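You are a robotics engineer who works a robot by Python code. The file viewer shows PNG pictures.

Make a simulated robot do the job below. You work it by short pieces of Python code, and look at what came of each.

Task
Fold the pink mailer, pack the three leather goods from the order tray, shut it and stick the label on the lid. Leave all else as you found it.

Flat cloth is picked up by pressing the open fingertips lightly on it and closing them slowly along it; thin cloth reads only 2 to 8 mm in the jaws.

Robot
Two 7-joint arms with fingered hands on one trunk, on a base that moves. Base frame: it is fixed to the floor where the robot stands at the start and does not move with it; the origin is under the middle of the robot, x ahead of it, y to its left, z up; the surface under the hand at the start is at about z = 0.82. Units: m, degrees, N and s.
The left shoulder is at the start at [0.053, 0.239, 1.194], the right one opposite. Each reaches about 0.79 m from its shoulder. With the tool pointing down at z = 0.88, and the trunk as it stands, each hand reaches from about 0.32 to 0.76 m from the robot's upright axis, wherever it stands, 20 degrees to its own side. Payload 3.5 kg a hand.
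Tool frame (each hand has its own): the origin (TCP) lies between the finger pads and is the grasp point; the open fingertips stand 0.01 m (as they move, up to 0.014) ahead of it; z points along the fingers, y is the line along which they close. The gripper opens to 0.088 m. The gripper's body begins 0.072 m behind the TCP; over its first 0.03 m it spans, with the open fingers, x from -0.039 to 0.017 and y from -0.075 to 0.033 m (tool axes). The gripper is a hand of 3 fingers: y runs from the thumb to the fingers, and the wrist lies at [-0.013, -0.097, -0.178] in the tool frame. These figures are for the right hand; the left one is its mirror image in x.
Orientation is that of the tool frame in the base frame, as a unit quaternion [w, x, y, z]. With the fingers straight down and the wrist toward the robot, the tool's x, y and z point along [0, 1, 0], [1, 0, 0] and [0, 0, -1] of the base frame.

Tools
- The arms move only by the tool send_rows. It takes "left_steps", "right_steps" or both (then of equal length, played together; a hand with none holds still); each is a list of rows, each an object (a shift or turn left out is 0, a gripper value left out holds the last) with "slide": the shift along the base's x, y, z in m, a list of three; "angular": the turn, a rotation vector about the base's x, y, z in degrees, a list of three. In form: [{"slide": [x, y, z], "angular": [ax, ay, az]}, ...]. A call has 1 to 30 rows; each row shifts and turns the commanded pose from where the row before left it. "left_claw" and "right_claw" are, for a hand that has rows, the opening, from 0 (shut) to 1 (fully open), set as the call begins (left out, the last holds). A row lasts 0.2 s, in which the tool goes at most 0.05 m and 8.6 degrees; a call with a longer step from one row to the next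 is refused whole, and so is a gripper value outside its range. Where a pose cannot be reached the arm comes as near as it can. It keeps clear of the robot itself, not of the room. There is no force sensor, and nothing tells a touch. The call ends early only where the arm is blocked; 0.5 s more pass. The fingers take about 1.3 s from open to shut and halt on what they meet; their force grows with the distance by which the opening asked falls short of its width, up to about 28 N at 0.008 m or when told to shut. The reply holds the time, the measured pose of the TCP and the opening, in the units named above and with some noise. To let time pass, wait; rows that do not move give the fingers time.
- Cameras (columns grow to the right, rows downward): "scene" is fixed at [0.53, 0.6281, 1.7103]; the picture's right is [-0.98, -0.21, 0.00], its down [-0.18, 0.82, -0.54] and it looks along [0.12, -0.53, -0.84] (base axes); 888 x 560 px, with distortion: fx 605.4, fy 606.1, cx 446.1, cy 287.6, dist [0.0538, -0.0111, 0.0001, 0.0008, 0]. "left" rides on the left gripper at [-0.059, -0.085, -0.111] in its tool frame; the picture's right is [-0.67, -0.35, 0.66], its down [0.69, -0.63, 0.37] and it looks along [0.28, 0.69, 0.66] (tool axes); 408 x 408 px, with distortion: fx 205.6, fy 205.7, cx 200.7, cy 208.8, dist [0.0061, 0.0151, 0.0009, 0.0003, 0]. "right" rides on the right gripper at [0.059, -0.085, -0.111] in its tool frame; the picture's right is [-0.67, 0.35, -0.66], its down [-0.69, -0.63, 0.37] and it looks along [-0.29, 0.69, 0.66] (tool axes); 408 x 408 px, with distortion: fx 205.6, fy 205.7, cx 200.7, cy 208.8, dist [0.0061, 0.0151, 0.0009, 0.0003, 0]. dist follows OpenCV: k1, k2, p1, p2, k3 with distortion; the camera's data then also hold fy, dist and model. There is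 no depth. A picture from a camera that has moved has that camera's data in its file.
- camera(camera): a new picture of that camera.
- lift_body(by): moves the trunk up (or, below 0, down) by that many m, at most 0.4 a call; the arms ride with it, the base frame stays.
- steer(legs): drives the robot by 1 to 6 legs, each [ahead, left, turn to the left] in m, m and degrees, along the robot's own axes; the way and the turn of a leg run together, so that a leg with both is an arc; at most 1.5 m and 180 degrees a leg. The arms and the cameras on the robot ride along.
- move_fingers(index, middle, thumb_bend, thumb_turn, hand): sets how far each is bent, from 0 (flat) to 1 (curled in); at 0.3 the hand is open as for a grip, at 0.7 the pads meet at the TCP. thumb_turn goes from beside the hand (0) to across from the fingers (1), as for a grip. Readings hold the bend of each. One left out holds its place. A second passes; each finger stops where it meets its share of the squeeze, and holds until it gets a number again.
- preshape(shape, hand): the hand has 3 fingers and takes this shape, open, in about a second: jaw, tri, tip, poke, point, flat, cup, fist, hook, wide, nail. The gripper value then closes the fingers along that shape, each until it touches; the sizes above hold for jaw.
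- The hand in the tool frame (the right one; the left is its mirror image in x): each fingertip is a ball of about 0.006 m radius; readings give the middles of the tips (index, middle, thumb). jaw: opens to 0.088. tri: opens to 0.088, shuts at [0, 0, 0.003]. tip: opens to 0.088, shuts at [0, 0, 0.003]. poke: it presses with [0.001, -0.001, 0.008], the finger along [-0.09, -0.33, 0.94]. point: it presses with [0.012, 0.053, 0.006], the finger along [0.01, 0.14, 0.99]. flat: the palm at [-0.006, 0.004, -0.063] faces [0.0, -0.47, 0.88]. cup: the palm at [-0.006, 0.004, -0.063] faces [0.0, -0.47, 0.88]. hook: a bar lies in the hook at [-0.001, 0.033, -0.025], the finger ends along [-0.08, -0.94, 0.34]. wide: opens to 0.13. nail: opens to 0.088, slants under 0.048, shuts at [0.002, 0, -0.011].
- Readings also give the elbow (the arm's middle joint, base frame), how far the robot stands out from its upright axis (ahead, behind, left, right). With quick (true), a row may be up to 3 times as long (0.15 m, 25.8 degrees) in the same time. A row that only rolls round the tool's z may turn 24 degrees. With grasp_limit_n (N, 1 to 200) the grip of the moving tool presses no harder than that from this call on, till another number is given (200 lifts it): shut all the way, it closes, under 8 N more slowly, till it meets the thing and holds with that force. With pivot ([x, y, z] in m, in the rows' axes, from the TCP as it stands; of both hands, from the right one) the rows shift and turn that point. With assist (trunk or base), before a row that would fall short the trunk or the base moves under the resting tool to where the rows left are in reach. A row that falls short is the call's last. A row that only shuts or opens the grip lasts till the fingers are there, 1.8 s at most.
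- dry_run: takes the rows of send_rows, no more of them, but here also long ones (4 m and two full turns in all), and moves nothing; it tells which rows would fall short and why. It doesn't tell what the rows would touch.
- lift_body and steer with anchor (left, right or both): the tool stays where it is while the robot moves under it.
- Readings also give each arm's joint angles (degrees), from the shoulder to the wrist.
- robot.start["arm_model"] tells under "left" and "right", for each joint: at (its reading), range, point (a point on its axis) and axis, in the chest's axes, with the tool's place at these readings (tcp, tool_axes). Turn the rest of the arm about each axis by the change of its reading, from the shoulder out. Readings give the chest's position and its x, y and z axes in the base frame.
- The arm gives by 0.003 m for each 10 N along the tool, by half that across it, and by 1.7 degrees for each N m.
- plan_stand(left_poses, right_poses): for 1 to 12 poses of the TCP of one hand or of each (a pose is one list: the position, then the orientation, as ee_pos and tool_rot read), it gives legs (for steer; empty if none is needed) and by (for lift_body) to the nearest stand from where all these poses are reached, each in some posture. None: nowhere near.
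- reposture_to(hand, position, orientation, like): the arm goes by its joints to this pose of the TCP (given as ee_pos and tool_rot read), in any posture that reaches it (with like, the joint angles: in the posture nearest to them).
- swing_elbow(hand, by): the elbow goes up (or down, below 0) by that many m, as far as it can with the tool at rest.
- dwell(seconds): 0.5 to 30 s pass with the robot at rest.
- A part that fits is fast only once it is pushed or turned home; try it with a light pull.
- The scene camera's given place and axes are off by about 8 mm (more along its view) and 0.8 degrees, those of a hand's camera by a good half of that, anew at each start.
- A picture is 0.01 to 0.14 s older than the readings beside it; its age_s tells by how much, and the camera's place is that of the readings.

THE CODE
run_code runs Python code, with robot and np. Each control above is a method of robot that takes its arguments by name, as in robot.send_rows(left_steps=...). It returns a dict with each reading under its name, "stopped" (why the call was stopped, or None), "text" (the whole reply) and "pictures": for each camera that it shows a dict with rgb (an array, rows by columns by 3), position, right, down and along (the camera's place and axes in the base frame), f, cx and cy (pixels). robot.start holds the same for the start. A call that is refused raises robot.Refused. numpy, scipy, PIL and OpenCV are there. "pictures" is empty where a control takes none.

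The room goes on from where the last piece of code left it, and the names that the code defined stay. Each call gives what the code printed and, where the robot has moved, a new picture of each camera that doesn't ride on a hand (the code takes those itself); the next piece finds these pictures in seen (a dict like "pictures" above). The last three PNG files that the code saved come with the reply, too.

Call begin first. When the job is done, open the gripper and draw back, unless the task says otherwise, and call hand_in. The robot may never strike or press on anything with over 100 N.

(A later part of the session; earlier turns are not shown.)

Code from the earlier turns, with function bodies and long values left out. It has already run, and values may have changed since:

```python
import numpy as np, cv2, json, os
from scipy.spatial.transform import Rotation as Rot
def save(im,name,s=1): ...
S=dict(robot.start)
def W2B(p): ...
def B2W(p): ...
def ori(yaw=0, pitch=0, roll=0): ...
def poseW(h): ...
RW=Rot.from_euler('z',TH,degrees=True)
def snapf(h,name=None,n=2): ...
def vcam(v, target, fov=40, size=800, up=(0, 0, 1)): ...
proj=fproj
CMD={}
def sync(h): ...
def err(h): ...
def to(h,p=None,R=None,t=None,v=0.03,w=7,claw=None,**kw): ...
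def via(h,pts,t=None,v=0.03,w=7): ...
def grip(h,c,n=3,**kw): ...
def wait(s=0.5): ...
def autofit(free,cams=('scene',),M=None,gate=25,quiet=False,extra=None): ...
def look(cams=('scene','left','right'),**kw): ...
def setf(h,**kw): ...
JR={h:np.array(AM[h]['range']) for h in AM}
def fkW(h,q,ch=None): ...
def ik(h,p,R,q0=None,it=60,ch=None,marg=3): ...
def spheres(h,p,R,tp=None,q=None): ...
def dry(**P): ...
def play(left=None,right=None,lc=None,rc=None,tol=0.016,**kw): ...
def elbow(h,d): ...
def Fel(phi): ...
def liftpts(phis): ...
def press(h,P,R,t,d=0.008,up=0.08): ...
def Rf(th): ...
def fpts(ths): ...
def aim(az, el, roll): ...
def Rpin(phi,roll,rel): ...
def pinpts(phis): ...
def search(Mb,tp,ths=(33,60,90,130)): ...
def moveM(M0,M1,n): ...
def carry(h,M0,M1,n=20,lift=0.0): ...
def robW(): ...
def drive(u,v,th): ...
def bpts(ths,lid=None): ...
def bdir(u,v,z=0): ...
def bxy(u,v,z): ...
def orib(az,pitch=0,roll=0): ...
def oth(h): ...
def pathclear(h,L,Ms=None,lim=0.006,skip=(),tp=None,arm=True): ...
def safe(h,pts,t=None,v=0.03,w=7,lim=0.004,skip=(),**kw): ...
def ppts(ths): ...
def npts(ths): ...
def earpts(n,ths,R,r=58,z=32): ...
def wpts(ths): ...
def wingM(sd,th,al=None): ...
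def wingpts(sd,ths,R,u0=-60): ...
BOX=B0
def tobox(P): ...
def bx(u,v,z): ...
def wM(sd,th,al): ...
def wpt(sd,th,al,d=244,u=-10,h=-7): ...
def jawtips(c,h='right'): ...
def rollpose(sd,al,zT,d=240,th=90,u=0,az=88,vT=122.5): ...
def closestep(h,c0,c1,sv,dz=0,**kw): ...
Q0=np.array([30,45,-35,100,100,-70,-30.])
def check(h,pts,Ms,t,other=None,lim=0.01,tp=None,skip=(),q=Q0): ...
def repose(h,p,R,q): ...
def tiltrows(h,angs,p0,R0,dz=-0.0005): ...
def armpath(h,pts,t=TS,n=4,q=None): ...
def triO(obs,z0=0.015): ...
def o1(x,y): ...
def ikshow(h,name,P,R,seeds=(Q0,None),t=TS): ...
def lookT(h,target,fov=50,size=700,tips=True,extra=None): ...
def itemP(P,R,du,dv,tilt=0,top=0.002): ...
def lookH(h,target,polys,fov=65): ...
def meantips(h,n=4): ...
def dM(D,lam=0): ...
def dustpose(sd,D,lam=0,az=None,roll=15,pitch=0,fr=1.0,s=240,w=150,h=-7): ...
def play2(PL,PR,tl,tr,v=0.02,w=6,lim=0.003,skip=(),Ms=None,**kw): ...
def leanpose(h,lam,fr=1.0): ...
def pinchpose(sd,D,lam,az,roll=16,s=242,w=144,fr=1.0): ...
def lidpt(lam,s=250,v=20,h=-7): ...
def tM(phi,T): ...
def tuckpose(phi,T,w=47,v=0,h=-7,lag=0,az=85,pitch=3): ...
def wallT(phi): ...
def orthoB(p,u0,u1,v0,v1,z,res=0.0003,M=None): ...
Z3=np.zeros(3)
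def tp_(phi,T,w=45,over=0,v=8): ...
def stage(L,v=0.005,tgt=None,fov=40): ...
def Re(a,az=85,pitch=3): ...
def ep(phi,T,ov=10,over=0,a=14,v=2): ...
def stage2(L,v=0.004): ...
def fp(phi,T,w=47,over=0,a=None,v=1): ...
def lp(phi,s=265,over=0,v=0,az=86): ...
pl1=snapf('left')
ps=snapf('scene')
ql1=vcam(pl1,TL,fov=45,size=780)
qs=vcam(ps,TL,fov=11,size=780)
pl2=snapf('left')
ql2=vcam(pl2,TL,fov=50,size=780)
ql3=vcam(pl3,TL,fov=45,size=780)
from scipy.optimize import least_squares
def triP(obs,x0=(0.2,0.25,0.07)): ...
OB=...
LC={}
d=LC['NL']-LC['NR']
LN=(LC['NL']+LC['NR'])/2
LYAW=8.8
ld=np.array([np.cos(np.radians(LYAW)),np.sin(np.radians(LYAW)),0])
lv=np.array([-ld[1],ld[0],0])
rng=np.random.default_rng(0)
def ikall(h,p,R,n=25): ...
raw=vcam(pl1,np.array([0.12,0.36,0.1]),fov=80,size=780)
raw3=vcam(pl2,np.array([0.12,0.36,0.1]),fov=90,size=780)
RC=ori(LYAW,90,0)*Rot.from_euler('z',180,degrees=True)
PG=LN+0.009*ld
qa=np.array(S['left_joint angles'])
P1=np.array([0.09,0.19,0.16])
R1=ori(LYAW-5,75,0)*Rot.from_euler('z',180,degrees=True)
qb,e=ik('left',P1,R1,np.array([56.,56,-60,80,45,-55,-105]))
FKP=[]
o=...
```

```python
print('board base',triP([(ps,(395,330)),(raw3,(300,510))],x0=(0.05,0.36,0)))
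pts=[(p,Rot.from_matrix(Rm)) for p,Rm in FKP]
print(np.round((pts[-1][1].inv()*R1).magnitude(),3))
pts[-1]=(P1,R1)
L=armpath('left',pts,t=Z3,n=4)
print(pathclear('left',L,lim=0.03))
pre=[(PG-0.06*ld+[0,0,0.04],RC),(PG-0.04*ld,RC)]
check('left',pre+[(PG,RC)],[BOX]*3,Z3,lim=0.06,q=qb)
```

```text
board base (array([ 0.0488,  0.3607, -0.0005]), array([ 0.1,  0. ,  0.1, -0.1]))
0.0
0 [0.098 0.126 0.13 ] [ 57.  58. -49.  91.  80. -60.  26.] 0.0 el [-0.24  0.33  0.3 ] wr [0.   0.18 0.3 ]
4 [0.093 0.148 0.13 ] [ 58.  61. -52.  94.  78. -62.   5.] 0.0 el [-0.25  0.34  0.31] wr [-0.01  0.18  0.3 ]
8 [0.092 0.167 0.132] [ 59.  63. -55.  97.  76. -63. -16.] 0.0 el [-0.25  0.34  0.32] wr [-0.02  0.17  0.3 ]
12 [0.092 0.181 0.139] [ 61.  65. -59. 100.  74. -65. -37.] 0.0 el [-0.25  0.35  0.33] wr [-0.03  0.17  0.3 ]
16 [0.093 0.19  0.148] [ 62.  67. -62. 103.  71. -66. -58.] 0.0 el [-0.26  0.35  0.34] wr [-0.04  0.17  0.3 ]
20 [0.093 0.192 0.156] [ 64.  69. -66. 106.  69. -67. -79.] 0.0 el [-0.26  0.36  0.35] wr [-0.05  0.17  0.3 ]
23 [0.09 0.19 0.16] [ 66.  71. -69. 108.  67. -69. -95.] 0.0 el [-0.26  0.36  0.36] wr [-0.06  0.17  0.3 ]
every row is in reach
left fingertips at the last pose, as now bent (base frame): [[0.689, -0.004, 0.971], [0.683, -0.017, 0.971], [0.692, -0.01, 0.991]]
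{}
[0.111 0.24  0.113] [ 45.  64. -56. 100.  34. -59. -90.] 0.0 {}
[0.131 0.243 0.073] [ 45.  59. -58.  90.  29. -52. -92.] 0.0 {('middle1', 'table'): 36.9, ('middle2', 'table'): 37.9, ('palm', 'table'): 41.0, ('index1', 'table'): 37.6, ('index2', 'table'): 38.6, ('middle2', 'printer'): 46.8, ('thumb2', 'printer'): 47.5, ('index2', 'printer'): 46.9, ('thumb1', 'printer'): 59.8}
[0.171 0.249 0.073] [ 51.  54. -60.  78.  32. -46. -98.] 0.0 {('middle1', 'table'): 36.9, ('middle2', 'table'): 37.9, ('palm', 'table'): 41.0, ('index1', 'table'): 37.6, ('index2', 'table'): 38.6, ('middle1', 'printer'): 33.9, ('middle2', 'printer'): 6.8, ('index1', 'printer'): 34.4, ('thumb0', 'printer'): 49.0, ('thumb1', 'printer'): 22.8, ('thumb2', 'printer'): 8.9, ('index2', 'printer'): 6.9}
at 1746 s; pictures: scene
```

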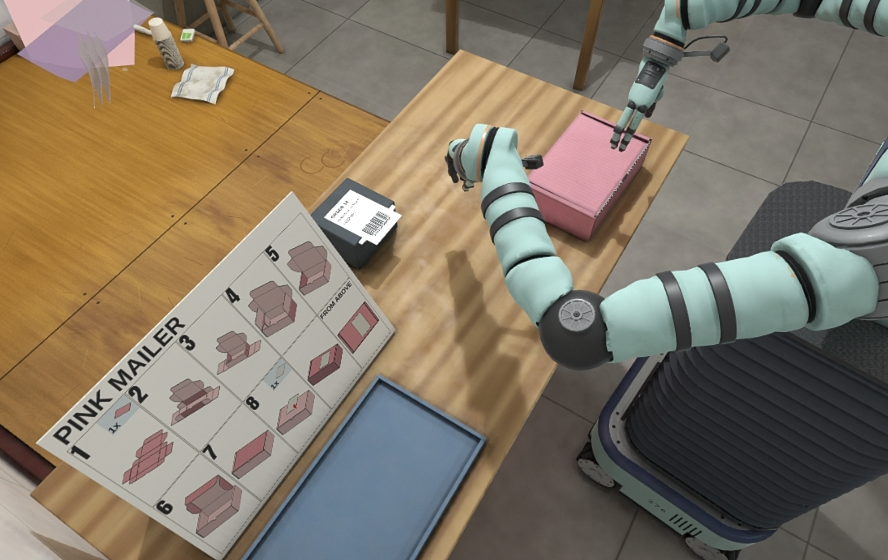

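```python
RZ=Rot.from_euler('z',180,degrees=True)
for pit in (70,80):
  for sh in ((0,0),(0.08,0),(0.08,0.1),(0.0,0.1)):
    p=bx(-47,-20,92)+[sh[0],sh[1],0]; R=orib(0,pit,0)*RZ
    q,e=ik('left',p,R,np.array([45.,55,-60,100,30,-60,-95])); J=fkW('left',q)[2]
    print(pit,sh,q.round(),round(e,4),'el',(J[3]-[sh[0],sh[1],0]).round(2),'wr',(J[5]-[sh[0],sh[1],0]).round(2))
L=via('left',pts+pre+[(np.array([0.08,0.2,0.15]),RC),(bx(-47,-20,140),orib(0,75,0)*RZ),(bx(-47,-20,92),orib(0,75,0)*RZ)],t=Z3,v=0.05,w=8.5); print(len(L))
print(robot.plan_stand(left_poses=[list(W2B(bx(-47,-20,92)))+list(np.roll((RW*orib(0,75,0)*RZ).as_quat(),1))])['text'])
```

```text
70 (0, 0) [  46.    5.  -58.  105.   60. -140.  -51.] 0.0001 el [-0.24  0.1   0.15] wr [-0.19 -0.17  0.24]
70 (0.08, 0) [  58.    9.  -58.   90.   58. -120.  -63.] 0.0 el [-0.28  0.1   0.2 ] wr [-0.19 -0.17  0.24]
70 (0.08, 0.1) [  54.   27.  -58.  105.   62. -116.  -65.] 0.0 el [-0.29  0.1   0.21] wr [-0.19 -0.17  0.24]
70 (0.0, 0.1) [  44.   26.  -58.  121.   65. -134.  -52.] 0.0003 el [-0.24  0.1   0.17] wr [-0.19 -0.17  0.24]
80 (0, 0) [  40.    4.  -61.  106.   39. -133.  -59.] 0.0 el [-0.27  0.1   0.13] wr [-0.21 -0.17  0.22]
80 (0.08, 0) [  52.    7.  -59.   92.   41. -116.  -66.] 0.0 el [-0.3   0.1   0.17] wr [-0.21 -0.17  0.22]
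80 (0.08, 0.1) [  48.   25.  -58.  107.   45. -113.  -68.] 0.0 el [-0.31  0.1   0.18] wr [-0.21 -0.17  0.22]
80 (0.0, 0.1) [  37.   23.  -58.  122.   43. -129.  -61.] 0.0 el [-0.28  0.1   0.14] wr [-0.21 -0.17  0.22]
39
legs: []
by: 0.0
at 1749 s; pictures: scene
```

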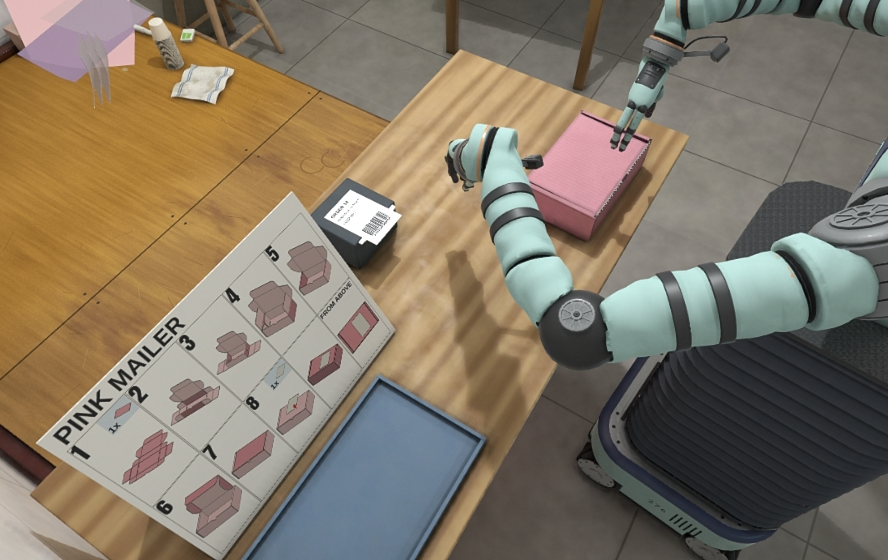

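```python
safe('left',pts,t=Z3,v=0.03,w=7,lim=0.025)
grip('left',0.33,n=4)
safe('left',pre,t=Z3,v=0.02,lim=0.02)
a,b=meantips('left',2); print((a*1000).round(1),(b*1000).round(1),err('left'))
pl4=snapf('left'); ps=snapf('scene')
LPOLY=[LC['NL'],LC['NR'],LC['FR'],LC['FL']]
lookT('left',LN+0.02*ld,fov=55,extra=[LPOLY])
```

```text
[[133.7 247.9  54.6]
 [136.1 233.2  54.5]
 [134.  243.1  96.3]] [[ -4.9  20.1   3. ]
 [ 10.   20.2   3.3]
 [  0.1 -21.6   2.5]] (array([0.4, 0.1, 1.7]), array([-0.3,  0.2, -0.6]))
at 1769 s; pictures: scene, look.png
```

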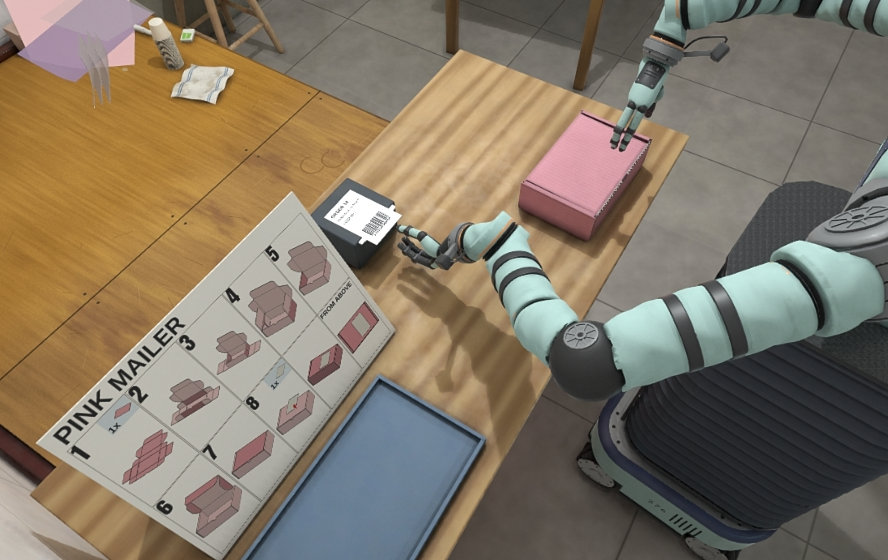

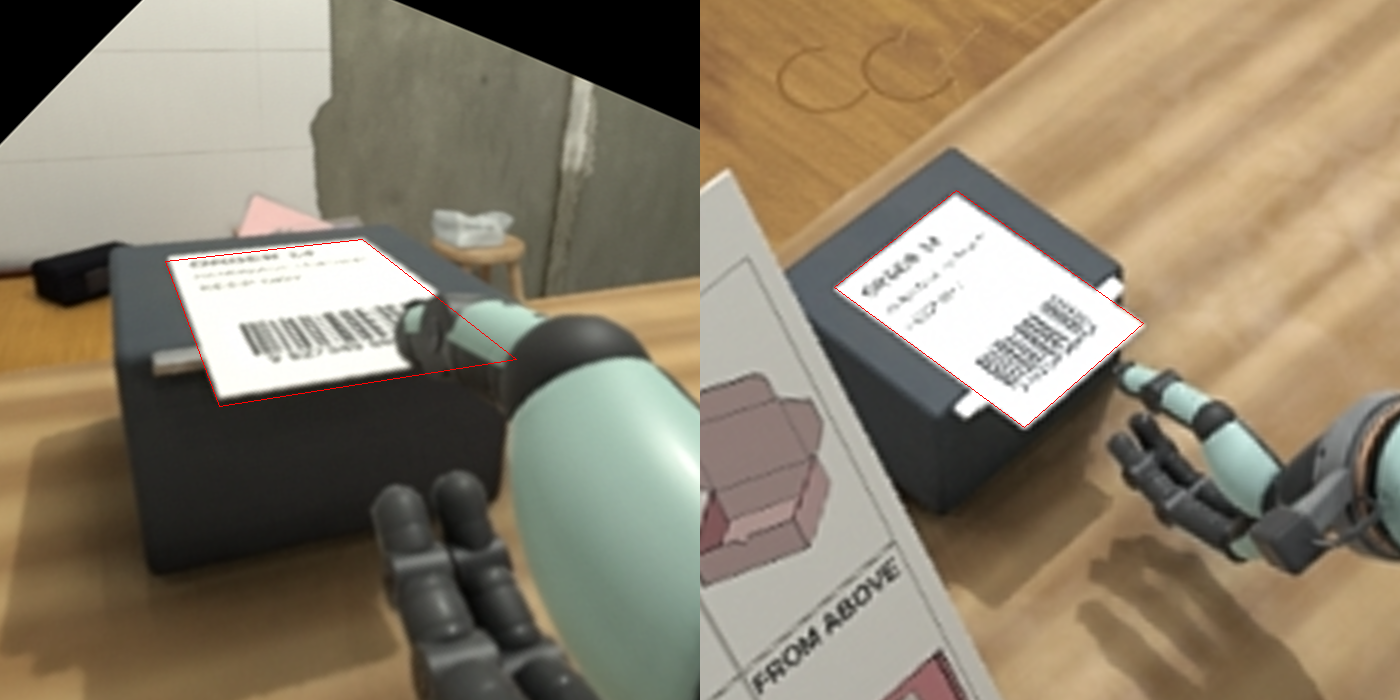

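```python
to('left',PG+0.001*lv,RC,t=Z3,v=0.008)
a,b=meantips('left',2); print(((a-LN)@np.array([ld,lv,[0,0,1]]).T*1000).round(1),err('left'))
lookT('left',LN+0.02*ld,fov=50,extra=[LPOLY])
```

```text
[[ 14.3   5.3 -18.4]
 [ 14.5  -9.6 -18.5]
 [ 13.9   0.5  23.3]] (array([ 2.4, -0.1,  1.7]), array([-0.2,  0.2, -0.3]))
at 1779 s; pictures: scene, look.png
```

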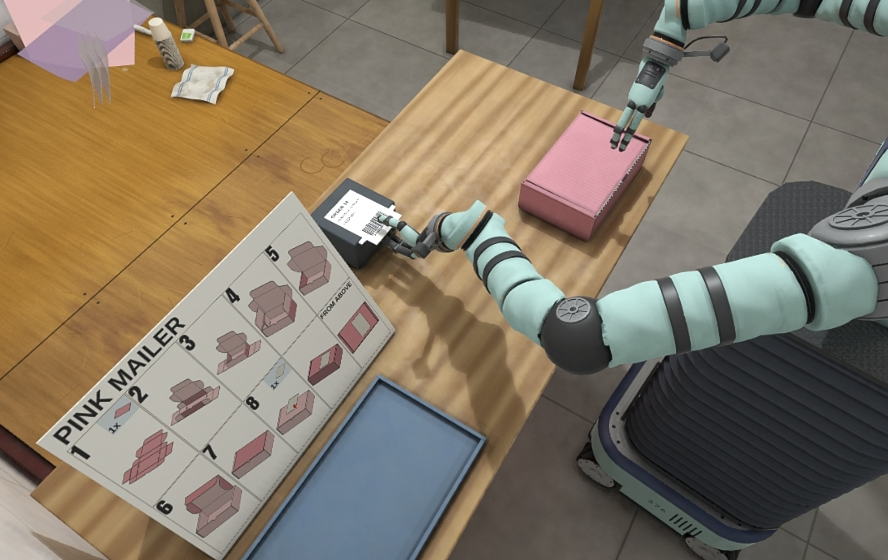

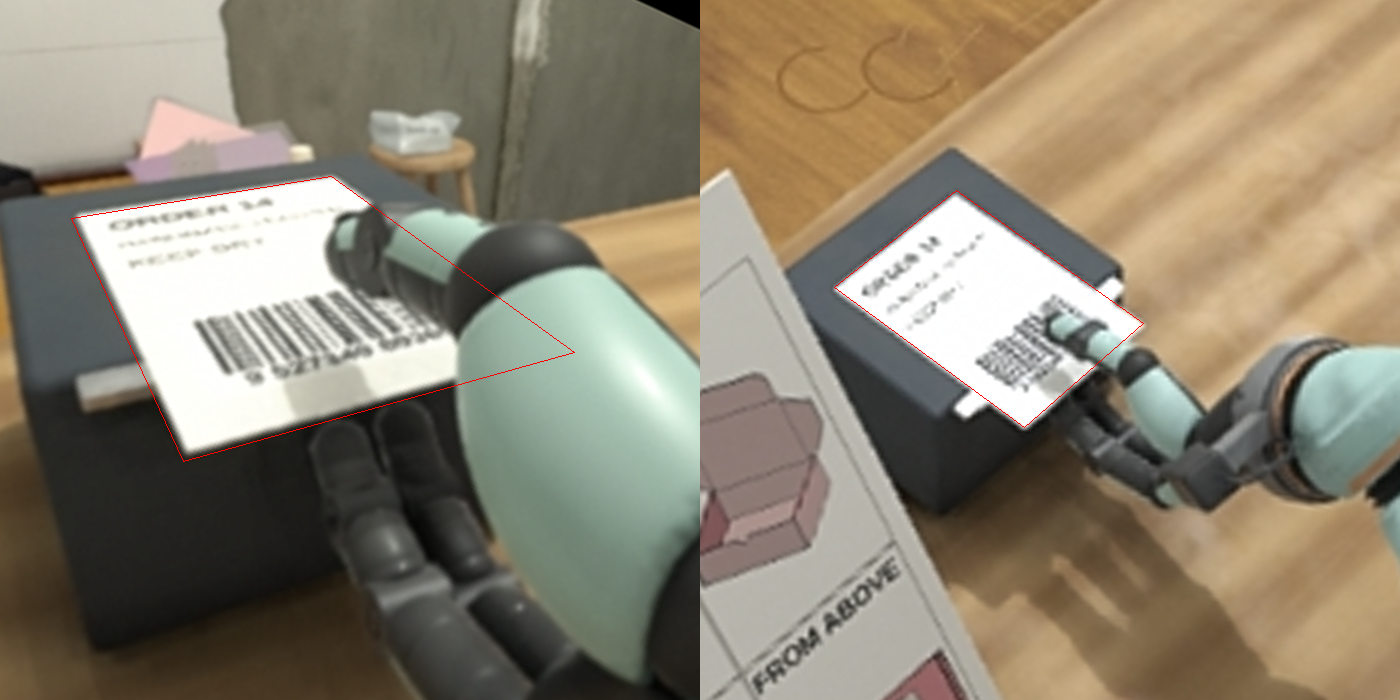

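```python
to('left',PG+0.001*lv-0.0015*ld-[0,0,0.0007],RC,t=Z3,v=0.003)
def tl(): 
    a,b=meantips('left',1); print(((a-LN)@np.array([ld,lv,[0,0,1]]).T*1000).round(1).tolist(),err('left'),{k:v for k,v in S.items() if 'left' in k and ('open' in k or 'grip' in k or 'width' in k)})
grip('left',0.1,n=4); tl()
grip('left',0.0,n=6); tl()
lookT('left',LN+0.02*ld,fov=50,extra=[LPOLY])
```

```text
[[13.6, 5.1, -9.5], [12.8, -8.7, -10.2], [13.0, 0.9, 11.3]] (array([ 2.6, -0.2,  1.2]), array([-0.3,  0.1, -0.6])) {'left_gripper_width': 0.0096}
[[12.2, 6.4, -2.9], [11.8, -8.5, -2.7], [10.2, 1.4, 4.3]] (array([0.9, 0.1, 1.7]), array([-0.2, -0. , -0.6])) {'left_gripper_width': 0.0001}
at 1792 s; pictures: scene, look.png
```

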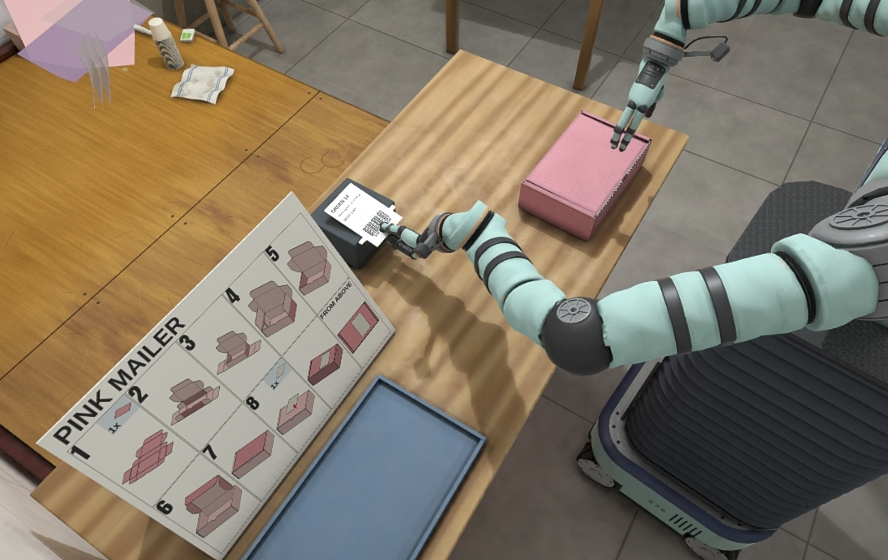

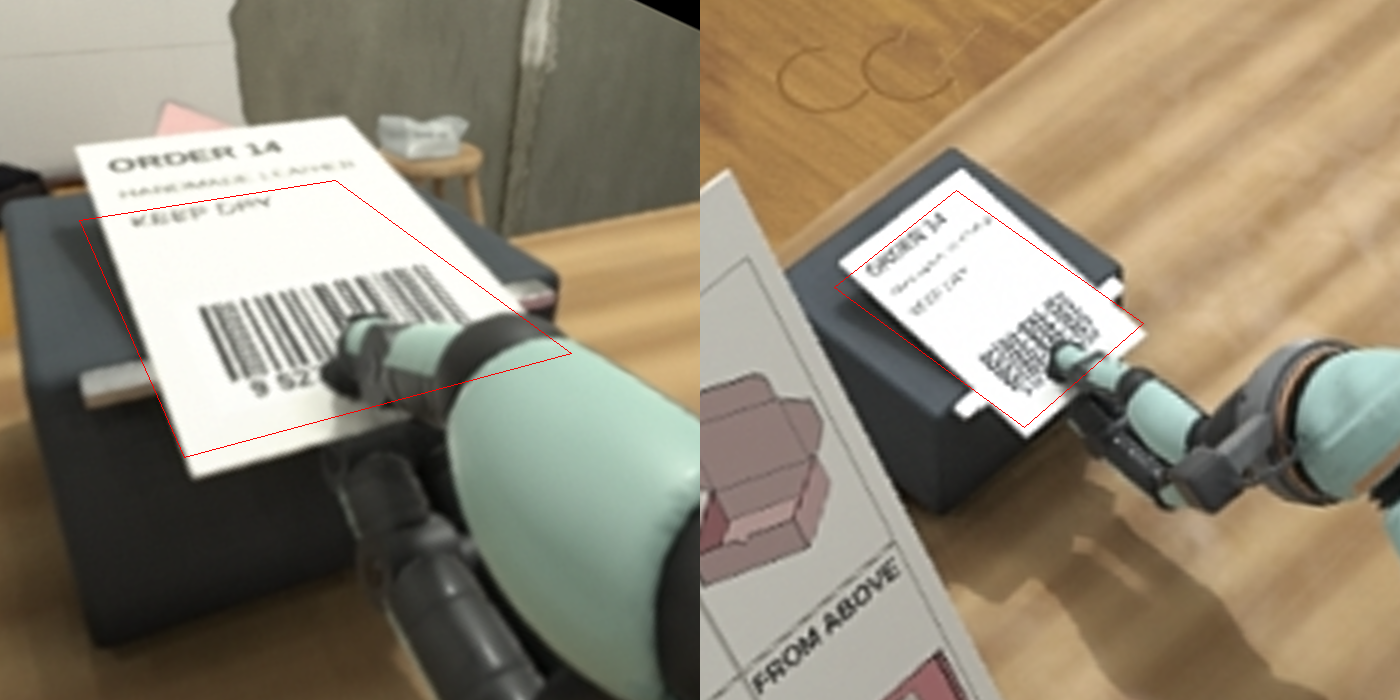

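```python
p,R=CMD['left']
play(left=via('left',[(p+[0,0,0.012]-0.004*ld,R)],t=Z3,v=0.004))
play(left=via('left',[(p+[0,0,0.05]-0.04*ld,R),(np.array([0.07,0.17,0.15]),R)],t=Z3,v=0.015))
wait(1)
pl5=snapf('left'); ps5=snapf('scene'); pw5=poseW('left')
tg=pw5[0]+0.045*ld+[0,0,0.01]
ql5=vcam(pl5,tg,fov=50,size=780); qs5=vcam(ps5,tg,fov=12,size=780)
save(np.hstack([ql5['rgb'],qs5['rgb']]),'look.png'); print(S['left_fingertips'],S['left_gripper_width'])
```

```text
[[-0.0055, 0.0039, 0.0037], [0.0091, 0.0033, 0.003], [-0.0014, -0.0028, 0.002]] 0.0001
at 1803 s; pictures: scene, look.png
```

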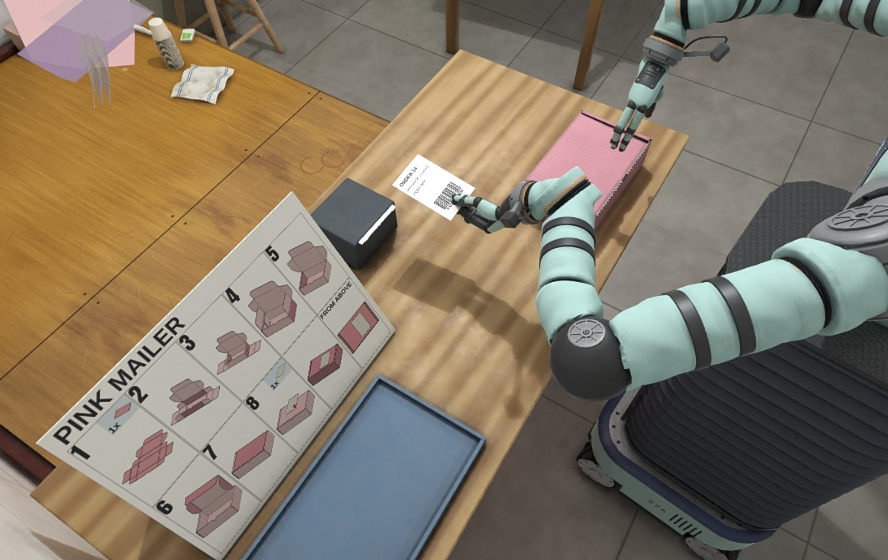

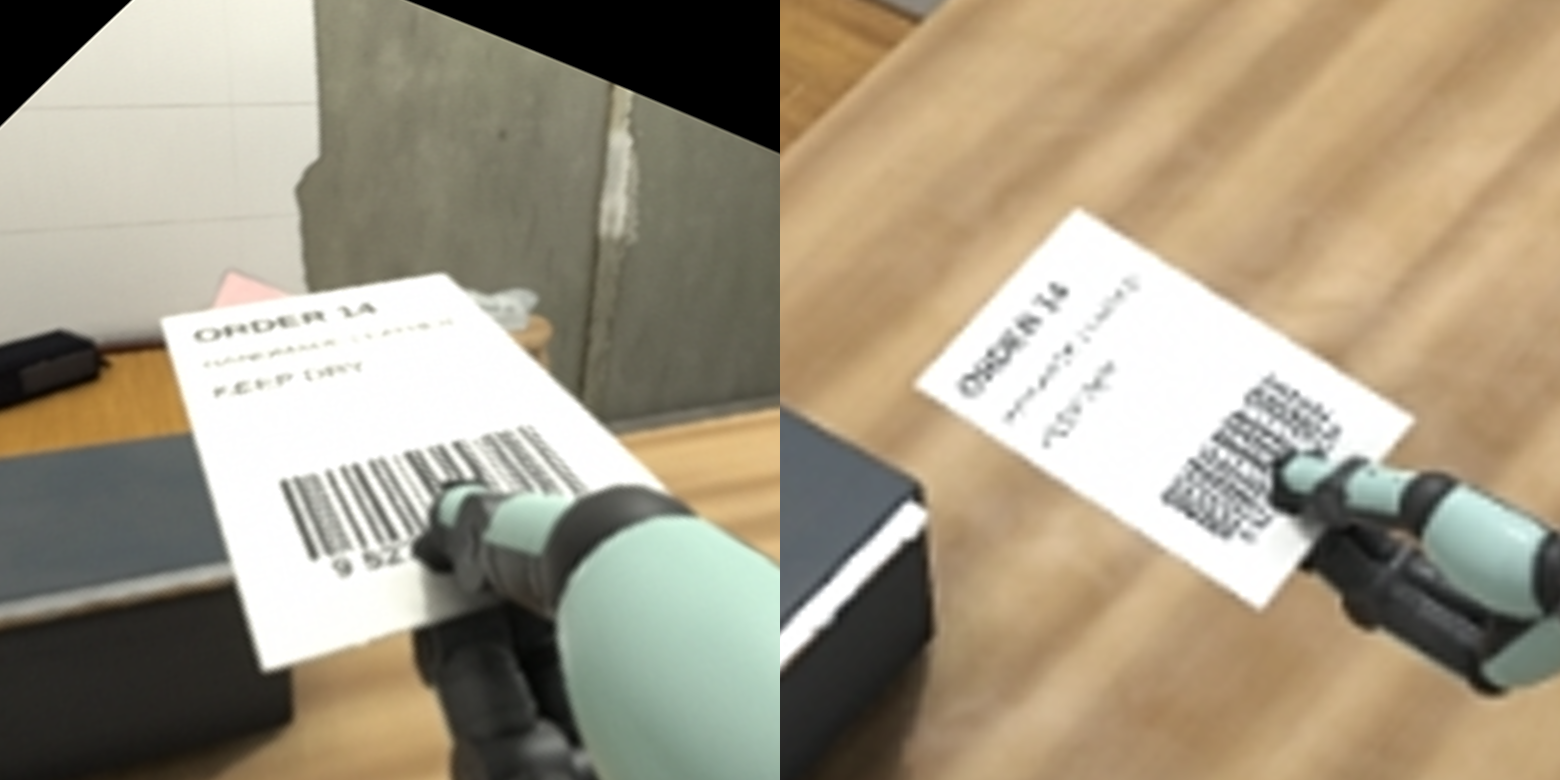

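```python
LW,LL=0.0765,0.1125
LCN={'NL':np.array([-LL/2,LW/2,0]),'NR':np.array([-LL/2,-LW/2,0]),'FR':np.array([LL/2,-LW/2,0]),'FL':np.array([LL/2,LW/2,0])}
def fitlabel(obs,c0,R0_):
    def f(x):
        R=Rot.from_rotvec(x[3:])*R0_; out=[]
        for q,k,uv in obs:
            X=x[:3]+R.apply(LCN[k]); out.append((proj(q,W2B(np.array([X])))[0]-np.array(uv))/q['f']*np.linalg.norm(W2B(X)-q['position']))
        return np.concatenate(out)
    s=least_squares(f,np.r_[c0,0,0,0]); return s.x[:3],Rot.from_rotvec(s.x[3:])*R0_,(s.fun*1000).round(1)
obs=[(ql5,'FL',(162,320)),(ql5,'FR',(444,272)),(ql5,'NL',(265,672)),(qs5,'FL',(133,384)),(qs5,'FR',(299,206)),(qs5,'NR',(638,421)),(qs5,'NL',(482,611))]
for o in (obs,obs[:3]):
    c,Rl,e=fitlabel(o,tg,Rot.from_euler('ZY',[LYAW,-12],degrees=True))
    print(c,Rl.as_euler('ZYX',degrees=True).round(1),e)
    print(' in tool',(pw5[1].inv().apply(c-pw5[0])*1000).round(1),(pw5[1].inv()*Rl).as_matrix().round(3).T.tolist())
c,Rl,e=fitlabel(obs,tg,Rot.from_euler('ZY',[LYAW,-12],degrees=True))
LT=pw5[1].inv().apply(c-pw5[0]); LR=pw5[1].inv()*Rl
# board picture, rectified
im=ps5['rgb']
src=np.float32([[255+(1193-780)/5,290+217*160/780],[255+(1333-780)/5,290+58*160/780],[255+(1400-780)/5,290+146*160/780],[255+(1268-780)/5,290+309*160/780]])
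dst=np.float32([[100,100],[100+231*3,100],[100+231*3,100+150*3],[100,100+150*3]])
Hm=cv2.getPerspectiveTransform(src,dst); rect=cv2.warpPerspective(im,Hm,(893,650),flags=cv2.INTER_CUBIC)
for x in range(-100,101,20): cv2.line(rect,(int(446.5+3*x),60),(int(446.5+3*x),80),(0,0,255),1)
cv2.line(rect,(446,40),(446,610),(0,0,255),1); cv2.line(rect,(60,325),(830,325),(0,0,255),1)
save(rect,'look.png')
```

```text
[0.1156 0.1779 0.157 ] [  8.8 -10.4  -4.1] [-0.7 -0.2  0.5  0.1  0.   0.4  1.2  0.4  0.5  0.2 -1.1 -0.7 -0.7 -0.3]
 in tool [-1.4 -6.2 45.2] [[-0.006, -0.184, 0.983], [-0.998, 0.066, 0.006], [-0.066, -0.981, -0.184]]
[0.1191 0.1777 0.1553] [  8.6 -11.2  -4.6] [ 0.  0.  0.  0. -0. -0.]
 in tool [-0.7 -4.5 48.6] [[-0.004, -0.197, 0.98], [-0.997, 0.074, 0.011], [-0.075, -0.978, -0.197]]
at 1803 s; pictures: look.png
```

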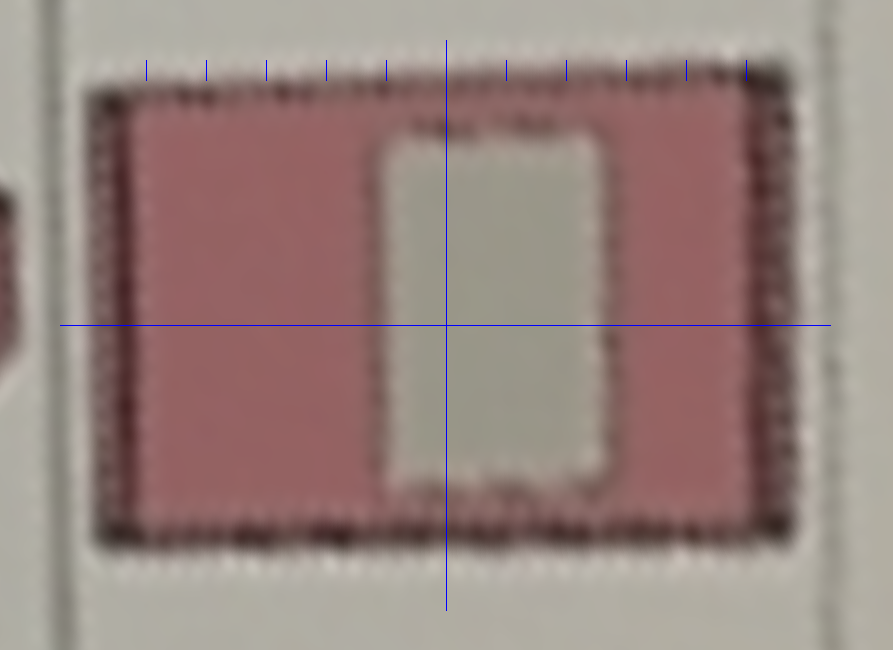

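```python
LU,LVV=-0.5,-17.5; ZL=69.5
def labpose(beta,dz=0,du=0):
    Rl=Rot.from_euler('ZY',[BOX['yaw'],beta],degrees=True)
    far=bx(LU+LL*500+du,LVV,ZL+dz); c=far-Rl.apply([LL/2,0,0])
    R=Rl*LR.inv(); return c-R.apply(LT),R
tpl=np.array(S['left_fingertips'])
for beta in (8,10,12,14):
    p,R=labpose(beta); print(beta,tobox(p).round(1))
    check('left',[(p,R)],[BOX],Z3,tp=tpl,lim=0.012,q=np.array([45.,5,-58,105,60,-135,-55]))
print(tobox(poseW('right')[0]))
```

```text
8 [-44.7 -18.8  85.8]
[-0.052 -0.139  0.086] [  46.    5.  -60.  103.   58. -141.  -52.] 0.0 {('middle2', 'F'): -3.3, ('index2', 'F'): -2.5, ('index1', 'F'): -3.5, ('middle1', 'F'): -4.3, ('middle2', 'lid'): -1.8, ('index2', 'lid'): -1.1, ('index1', 'lid'): -1.5, ('middle1', 'lid'): -1.7, ('middle2', 'T'): -1.8, ('index2', 'T'): -1.1, ('index1', 'T'): -1.5, ('middle1', 'T'): -1.7}
10 [-44.1 -18.8  89.3]
[-0.051 -0.139  0.089] [  46.    4.  -57.  103.   61. -143.  -52.] 0.0 {('middle2', 'F'): 1.3, ('index2', 'F'): 2.0, ('index1', 'F'): 1.0, ('middle1', 'F'): 0.3, ('middle2', 'lid'): 2.6, ('index2', 'lid'): 3.3, ('index1', 'lid'): 2.3, ('middle1', 'lid'): 1.9, ('middle2', 'T'): 2.6, ('index2', 'T'): 3.3, ('index1', 'T'): 2.3, ('middle1', 'T'): 1.9}
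12 [-43.4 -18.8  92.8]
[-0.05  -0.138  0.093] [  46.    3.  -55.  103.   64. -146.  -52.] 0.0 {('middle2', 'F'): 5.8, ('index2', 'F'): 6.6, ('index1', 'F'): 5.6, ('middle1', 'F'): 4.8, ('middle2', 'lid'): 7.0, ('index2', 'lid'): 7.6, ('index1', 'lid'): 6.6, ('middle1', 'lid'): 6.0, ('middle2', 'T'): 7.0, ('index2', 'T'): 7.6, ('index1', 'T'): 6.6, ('middle1', 'T'): 6.0}
14 [-42.5 -18.8  96.2]
[-0.049 -0.138  0.096] [  45.    2.  -53.  102.   67. -149.  -52.] 0.0 {('middle2', 'F'): 10.4, ('index2', 'F'): 11.2, ('index1', 'F'): 10.2, ('middle1', 'F'): 9.4, ('middle2', 'lid'): 11.3, ('index2', 'lid'): 11.9, ('index1', 'lid'): 10.9, ('middle1', 'lid'): 10.3, ('middle2', 'T'): 11.3, ('index2', 'T'): 11.9, ('index1', 'T'): 10.9, ('middle1', 'T'): 10.3}
[-58.7175 -28.9646 152.    ]
at 1803 s; pictures: none, as the robot has not moved
```

```python
def onplane(q,uv,z):
    f=lambda X:(proj(q,W2B(np.array([[X[0],X[1],z]])))[0]-np.array(uv))
    return least_squares(f,[0,0]).x
print('leg',onplane(ps5,(580,88),-0.82),onplane(ps5,(452,52),-0.82), 'start',B2W([0,0,0]), S.get('stands out'),[k for k in S if 'stand' in k])
print({k:S[k] for k in S if 'stand' in k})
for sh in ((0.06,0.08),(0.09,0.10),(0.10,0.15),(0.12,0.1)):
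    p,R=labpose(12); q,e=ik('left',p+[sh[0],sh[1],0],R,np.array([50.,25,-58,105,60,-116,-65])); 
    q2,e2=ik('right',bx(48,-84,77)+[sh[0],sh[1],0],orib(80,3,0),None)
    print(sh,q.round(),round(e,4),q2.round(),round(e2,4))
pr=snapf('right'); save(pr['rgb'],'look.png')
```

```text
leg [ 0.5972 -1.2792] [ 1.1667 -1.1151] start [-0.516  -0.1305 -0.82  ] [0.582, 0.263, 0.539, 0.456] ['stands out']
{'stands out': [0.582, 0.263, 0.539, 0.456]}
(0.06, 0.08) [  54.   22.  -57.  104.   67. -126.  -62.] 0.0 [ 70.  19. -45.  45. 111. -78. -37.] 0.0
(0.09, 0.1) [  55.   25.  -56.  100.   66. -119.  -70.] 0.0 [ 80.   8. -43.  17. 115. -78. -52.] 0.0066
(0.1, 0.15) [  53.   33.  -54.  103.   66. -113.  -76.] 0.0001 [ 80.   3. -45.  17. 112. -72. -50.] 0.0289
(0.12, 0.1) [  58.   24.  -55.   93.   64. -113.  -76.] 0.0001 [ 79.   8. -44.  17. 115. -76. -54.] 0.0317
at 1805 s; pictures: look.png
```

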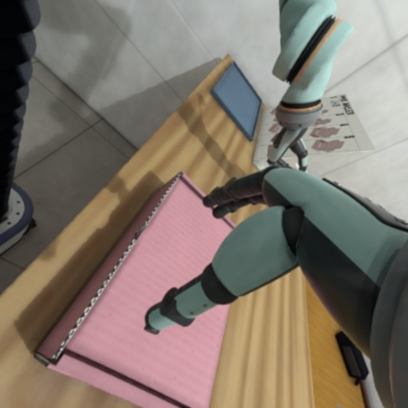

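```python
u,v,th=robW(); drive(u-0.05,v-0.10,th)
for h in ('left','right'): sync(h); print(h,tobox(poseW(h)[0]).round(0))
print(robW())
look(cams=('scene','right'),target=bx(0,0,60))
r=autofit(['u','v','yaw'],cams=('scene','right'))
```

```text
drive None [-0.5342 -0.2275  2.3   ]
left offset [ 0.1074 -0.1977  1.15  ] [0.5623 0.3012 0.2062] [-0.0454 -0.0453 -0.1178]
right offset [-0.821  -1.5268 -0.125 ] [0.181  0.4028 0.5309] [-0.0552 -0.0153 -0.0002]
left [ 52. 180. 152.]
right [-119. -124.  152.]
[-0.5342 -0.2275  2.3   ]
{'u': -0.0083, 'v': -0.114, 'yaw': 6.2} sig [0.3 0.4 0.3] n 163 med 0.32 in2mm 0.97
at 1832 s; pictures: scene, look.png
```

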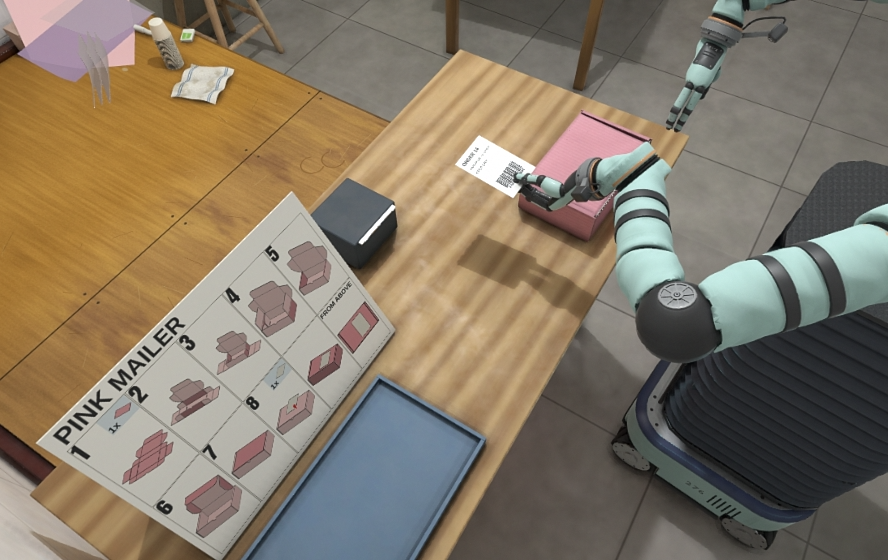

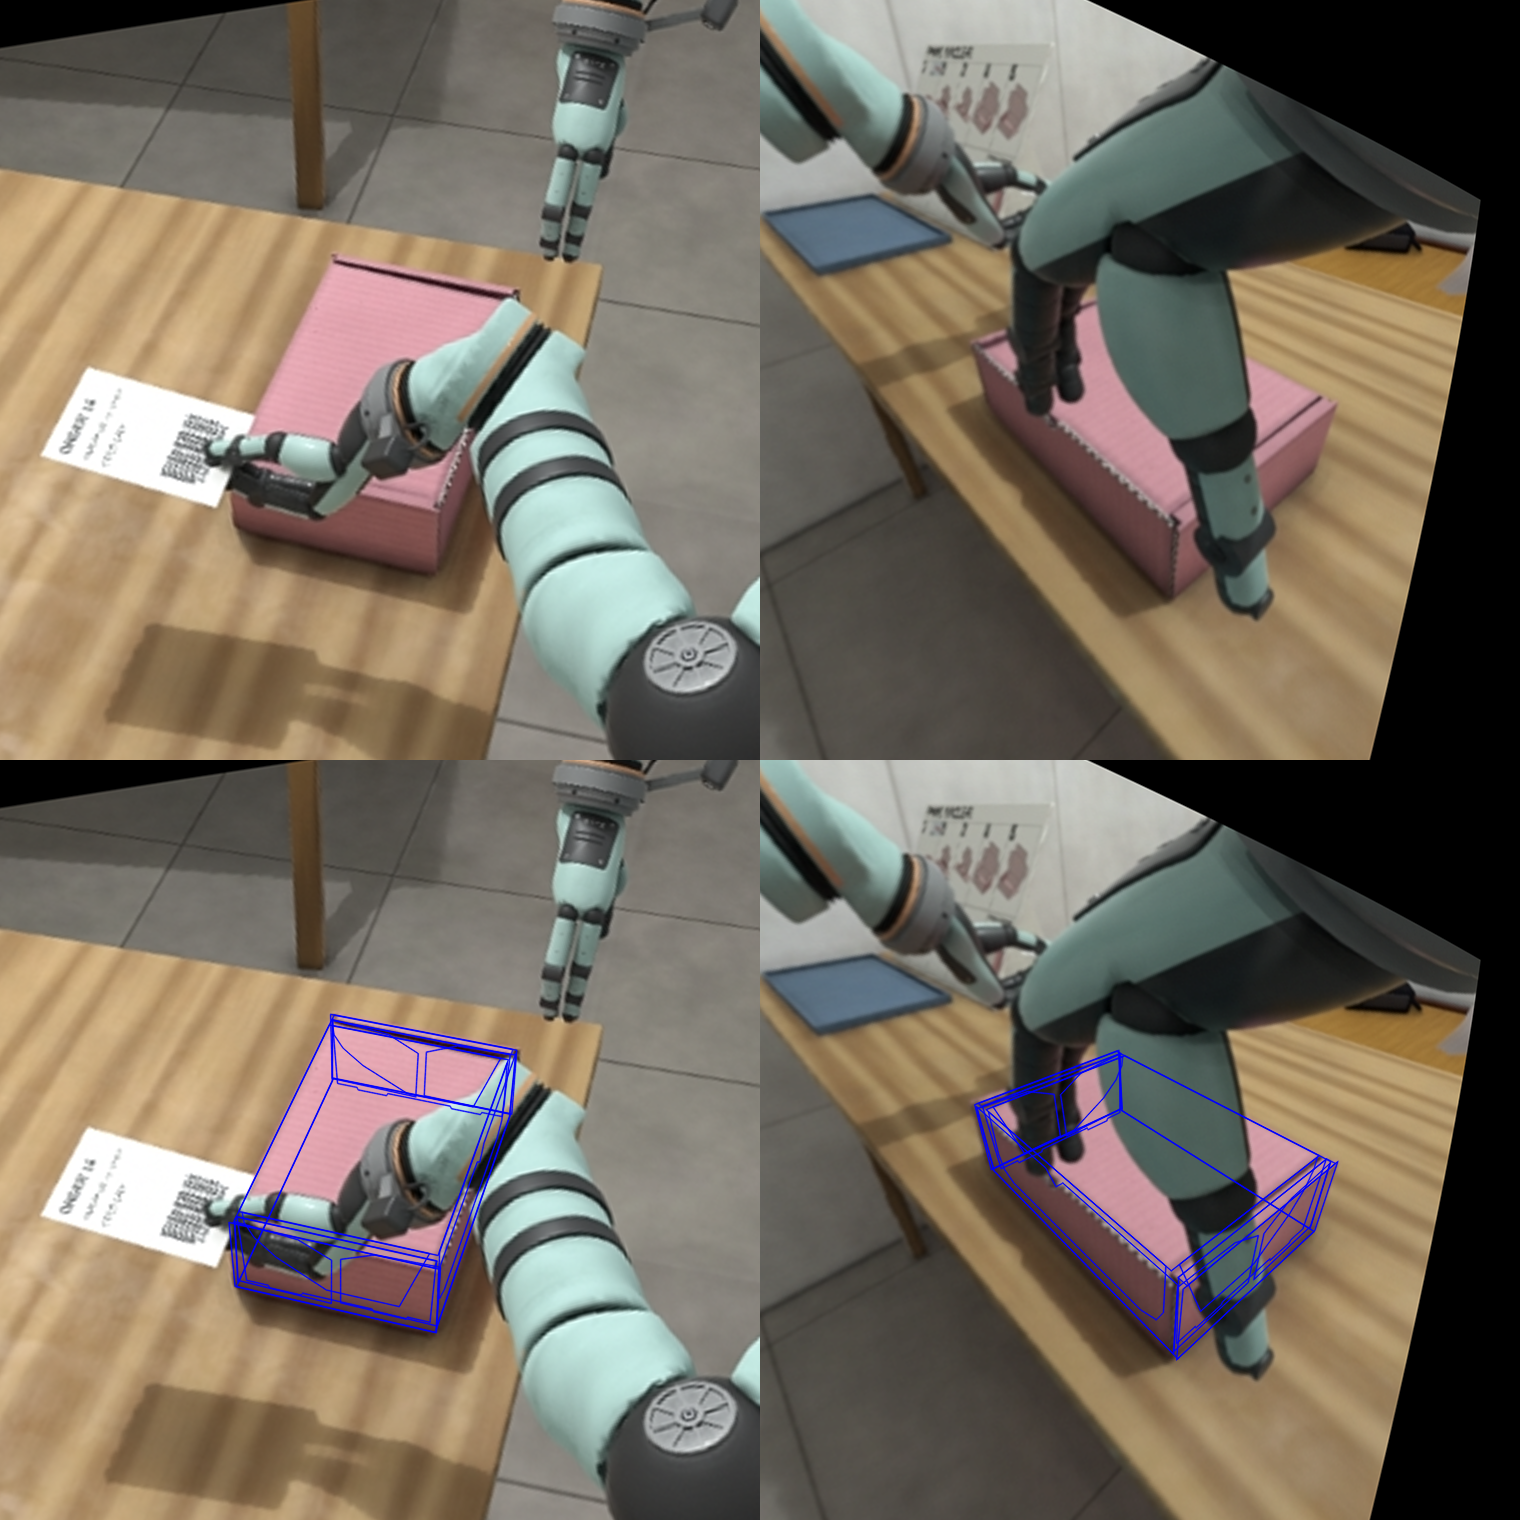

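```python
BOX.update(r)
print(setf('right',index=0.05,middle=0.2,thumb_bend=1,thumb_turn=0.3))
a,b=meantips('right',1); tpr=b; TMr=b[1].copy()
RP=orib(65,3,0)
ptsR=[(bx(-10,-90,160),orib(72,3,0)),(bx(52,-75,130),RP)]
L=armpath('right',ptsR,t=TMr,n=3); print(pathclear('right',L,lim=0.03))
safe('right',ptsR,t=TMr,v=0.03,lim=0.02)
ph,Rh=labpose(12,dz=50)
ptsL=[(bx(-20,90,155),CMD['left'][1]),(ph,Rh),labpose(12,dz=15)]
L=armpath('left',ptsL,t=Z3,n=3); print(pathclear('left',L,lim=0.04))
check('right',[(bx(47,-17,78),RP)],[BOX],TMr,tp=tpr,lim=0.07,other=spheres('left',*labpose(12),tpl,np.array([54.,22,-57,104,67,-126,-62])))
```

```text
([0.05, 0.2, 1.0, 0.27], [[0.0079, 0.0756, -0.0143], [-0.0095, 0.0644, 0.0007], [0.0305, 0.0335, -0.0353]])
0 [-0.093 -0.256  0.153] [ 60.  45. -49. 106. 109. -79.  -1.] 0.0 el [-0.22 -0.6   0.28] wr [-0.08 -0.35  0.33]
3 [-0.031 -0.266  0.157] [ 61.  44. -47.  95. 106. -76.  -1.] 0.0 el [-0.21 -0.6   0.28] wr [-0.04 -0.37  0.33]
6 [ 0.022 -0.241  0.127] [ 64.  35. -48.  80.  99. -72.  -3.] 0.0 el [-0.2  -0.55  0.27] wr [-0.   -0.35  0.3 ]
every row is in reach
right fingertips at the last pose, as now bent (base frame): [[0.47, -0.298, 0.965], [0.474, -0.317, 0.95], [0.423, -0.311, 0.985]]
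{}
0 [0.008 0.046 0.153] [ 54.  63. -65. 119.  41. -84. -70.] 0.0 el [-0.31  0.25  0.3 ] wr [-0.17  0.01  0.25]
3 [-0.038 -0.027  0.155] [  54.   53.  -65.  127.   46. -107.  -57.] 0.0 el [-0.29  0.21  0.26] wr [-0.21 -0.07  0.25]
6 [-0.047 -0.11   0.146] [  62.   37.  -63.  118.   75. -124.  -53.] 0.0 el [-0.24  0.14  0.26] wr [-0.19 -0.14  0.29]
9 [-0.049 -0.137  0.108] [  61.   31.  -64.  111.   75. -122.  -56.] 0.0 el [-0.24  0.11  0.24] wr [-0.17 -0.17  0.26]
every row is in reach
left fingertips at the last pose, as now bent (base frame): [[0.411, -0.223, 0.922], [0.405, -0.237, 0.922], [0.41, -0.229, 0.929]]
{('middle2', 'F'): (22.1, 9), ('index2', 'F'): (20.9, 9), ('index1', 'F'): (19.9, 9), ('middle1', 'F'): (21.1, 9), ('index2', 'lid'): (21.7, 9), ('index1', 'lid'): (20.7, 9), ('middle1', 'lid'): (21.8, 9), ('index2', 'T'): (21.7, 9), ('index1', 'T'): (20.7, 9), ('middle1', 'T'): (21.8, 9), ('middle2', 'lid'): (22.8, 9), ('thumb2', 'lid'): (34.1, 9), ('middle2', 'T'): (22.8, 9)}
[ 0.011 -0.184  0.075] [ 59.  22. -44.  74.  86. -72.  -3.] 0.0 {('middle2', 'floor'): 70.0, ('middle2', 'B'): 20.0, ('index2', 'B'): 37.4, ('index1', 'B'): 61.4, ('middle1', 'B'): 43.2, ('thumb0', 'FR'): 66.9, ('middle1', 'lid'): 31.3, ('middle2', 'lid'): 2.5, ('palm', 'lid'): 61.7, ('index1', 'lid'): 44.8, ('thumb0', 'lid'): 48.8, ('thumb1', 'lid'): 36.1, ('thumb2', 'lid'): 36.9, ('index2', 'lid'): 18.1, ('thumb1', 'T'): 69.4, ('thumb1', 'DR'): 61.3, ('thumb2', 'DR'): 66.1, ('thumb0', 'DR'): 56.7, ('thumb1', 'SR'): 67.6, ('thumb0', 'SR'): 62.6, ('thumb1', 'sR'): 63.9, ('thumb0', 'sR'): 59.0, ('thumb1', 'IR'): 63.9, ('thumb0', 'IR'): 59.0, ('middle1', 'otherarm'): 64.5, ('cam', 'otherarm'): 23.9, ('middle2', 'otherarm'): 65.5, ('flange', 'otherarm'): 68.8, ('palm', 'otherarm'): 54.9, ('index1',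 'otherarm'): 53.9, ('thumb0', 'otherarm'): 46.1, ('thumb1', 'otherarm'): 27.7, ('thumb2', 'otherarm'): 26.1, ('wrist', 'otherarm'): 67.4, ('index2', 'otherarm'): 55.6, ('wr2', 'otherarm'): 61.0}
at 1839 s; pictures: scene
```

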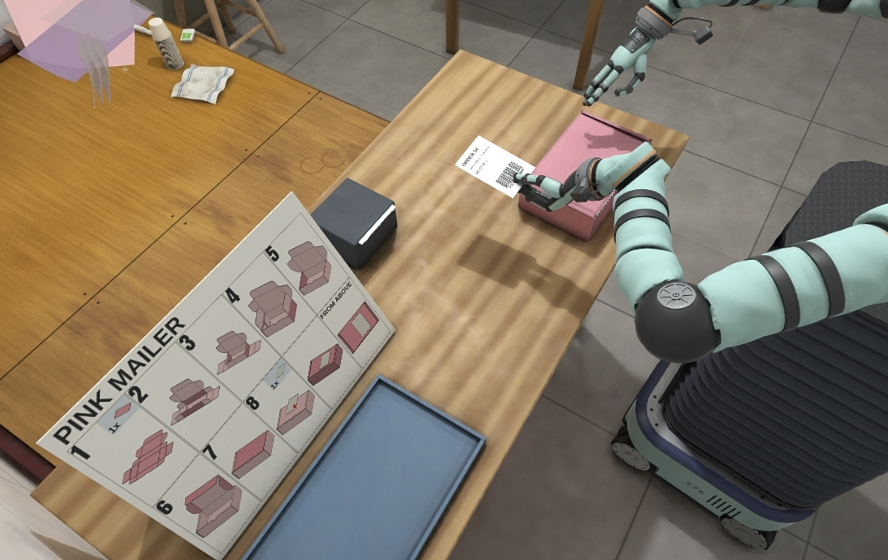

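```python
RP=orib(78,3,0)
safe('right',[(bx(50,-105,135),RP)],t=TMr,v=0.03,lim=0.02)
safe('left',ptsL,t=Z3,v=0.02,w=4,lim=0.012)
wait(1)
def labnow():
    p,R=poseW('left'); c=p+R.apply(LT); Rl=R*LR
    return [c+Rl.apply(LCN[k]) for k in ('NL','NR','FR','FL')]
tgt=[bx(LU+a*LL*500,LVV+b*LW*500,ZL) for a,b in ((-1,1),(-1,-1),(1,-1),(1,1))]
rim=[bx(a*74.5,b*115.5,69) for a,b in ((-1,1),(-1,-1),(1,-1),(1,1))]
print(tobox(np.array(labnow())).round(1),err('left'))
def look3(target,polys,cams=('scene','left','right'),fov={'scene':16,'left':75,'right':60},size=530):
    top=[];bot=[];out={}
    for c in cams:
        q=vcam(snapf(c),target,fov=fov[c],size=size); out[c]=q; im=q['rgb'].copy()
        for poly,col in zip(polys,((255,0,0),(0,0,255),(0,160,0))):
            cv2.polylines(im,[np.round(proj(q,W2B(np.array(poly)))).astype(np.int32)],True,col,1)
        top.append(q['rgb']);bot.append(im)
    save(np.vstack([np.hstack(top),np.hstack(bot)]),'look.png'); return out
Q=look3(bx(5,-15,75),[labnow(),tgt,rim])
```

```text
[[-54.2  21.  107.8]
 [-54.4 -55.5 107.6]
 [ 55.7 -55.6  84.4]
 [ 55.9  20.9  84.7]] (array([-0. ,  0.3, -0.2]), array([ 0.2, -0.1, -0.1]))
at 1844 s; pictures: scene, look.png
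```

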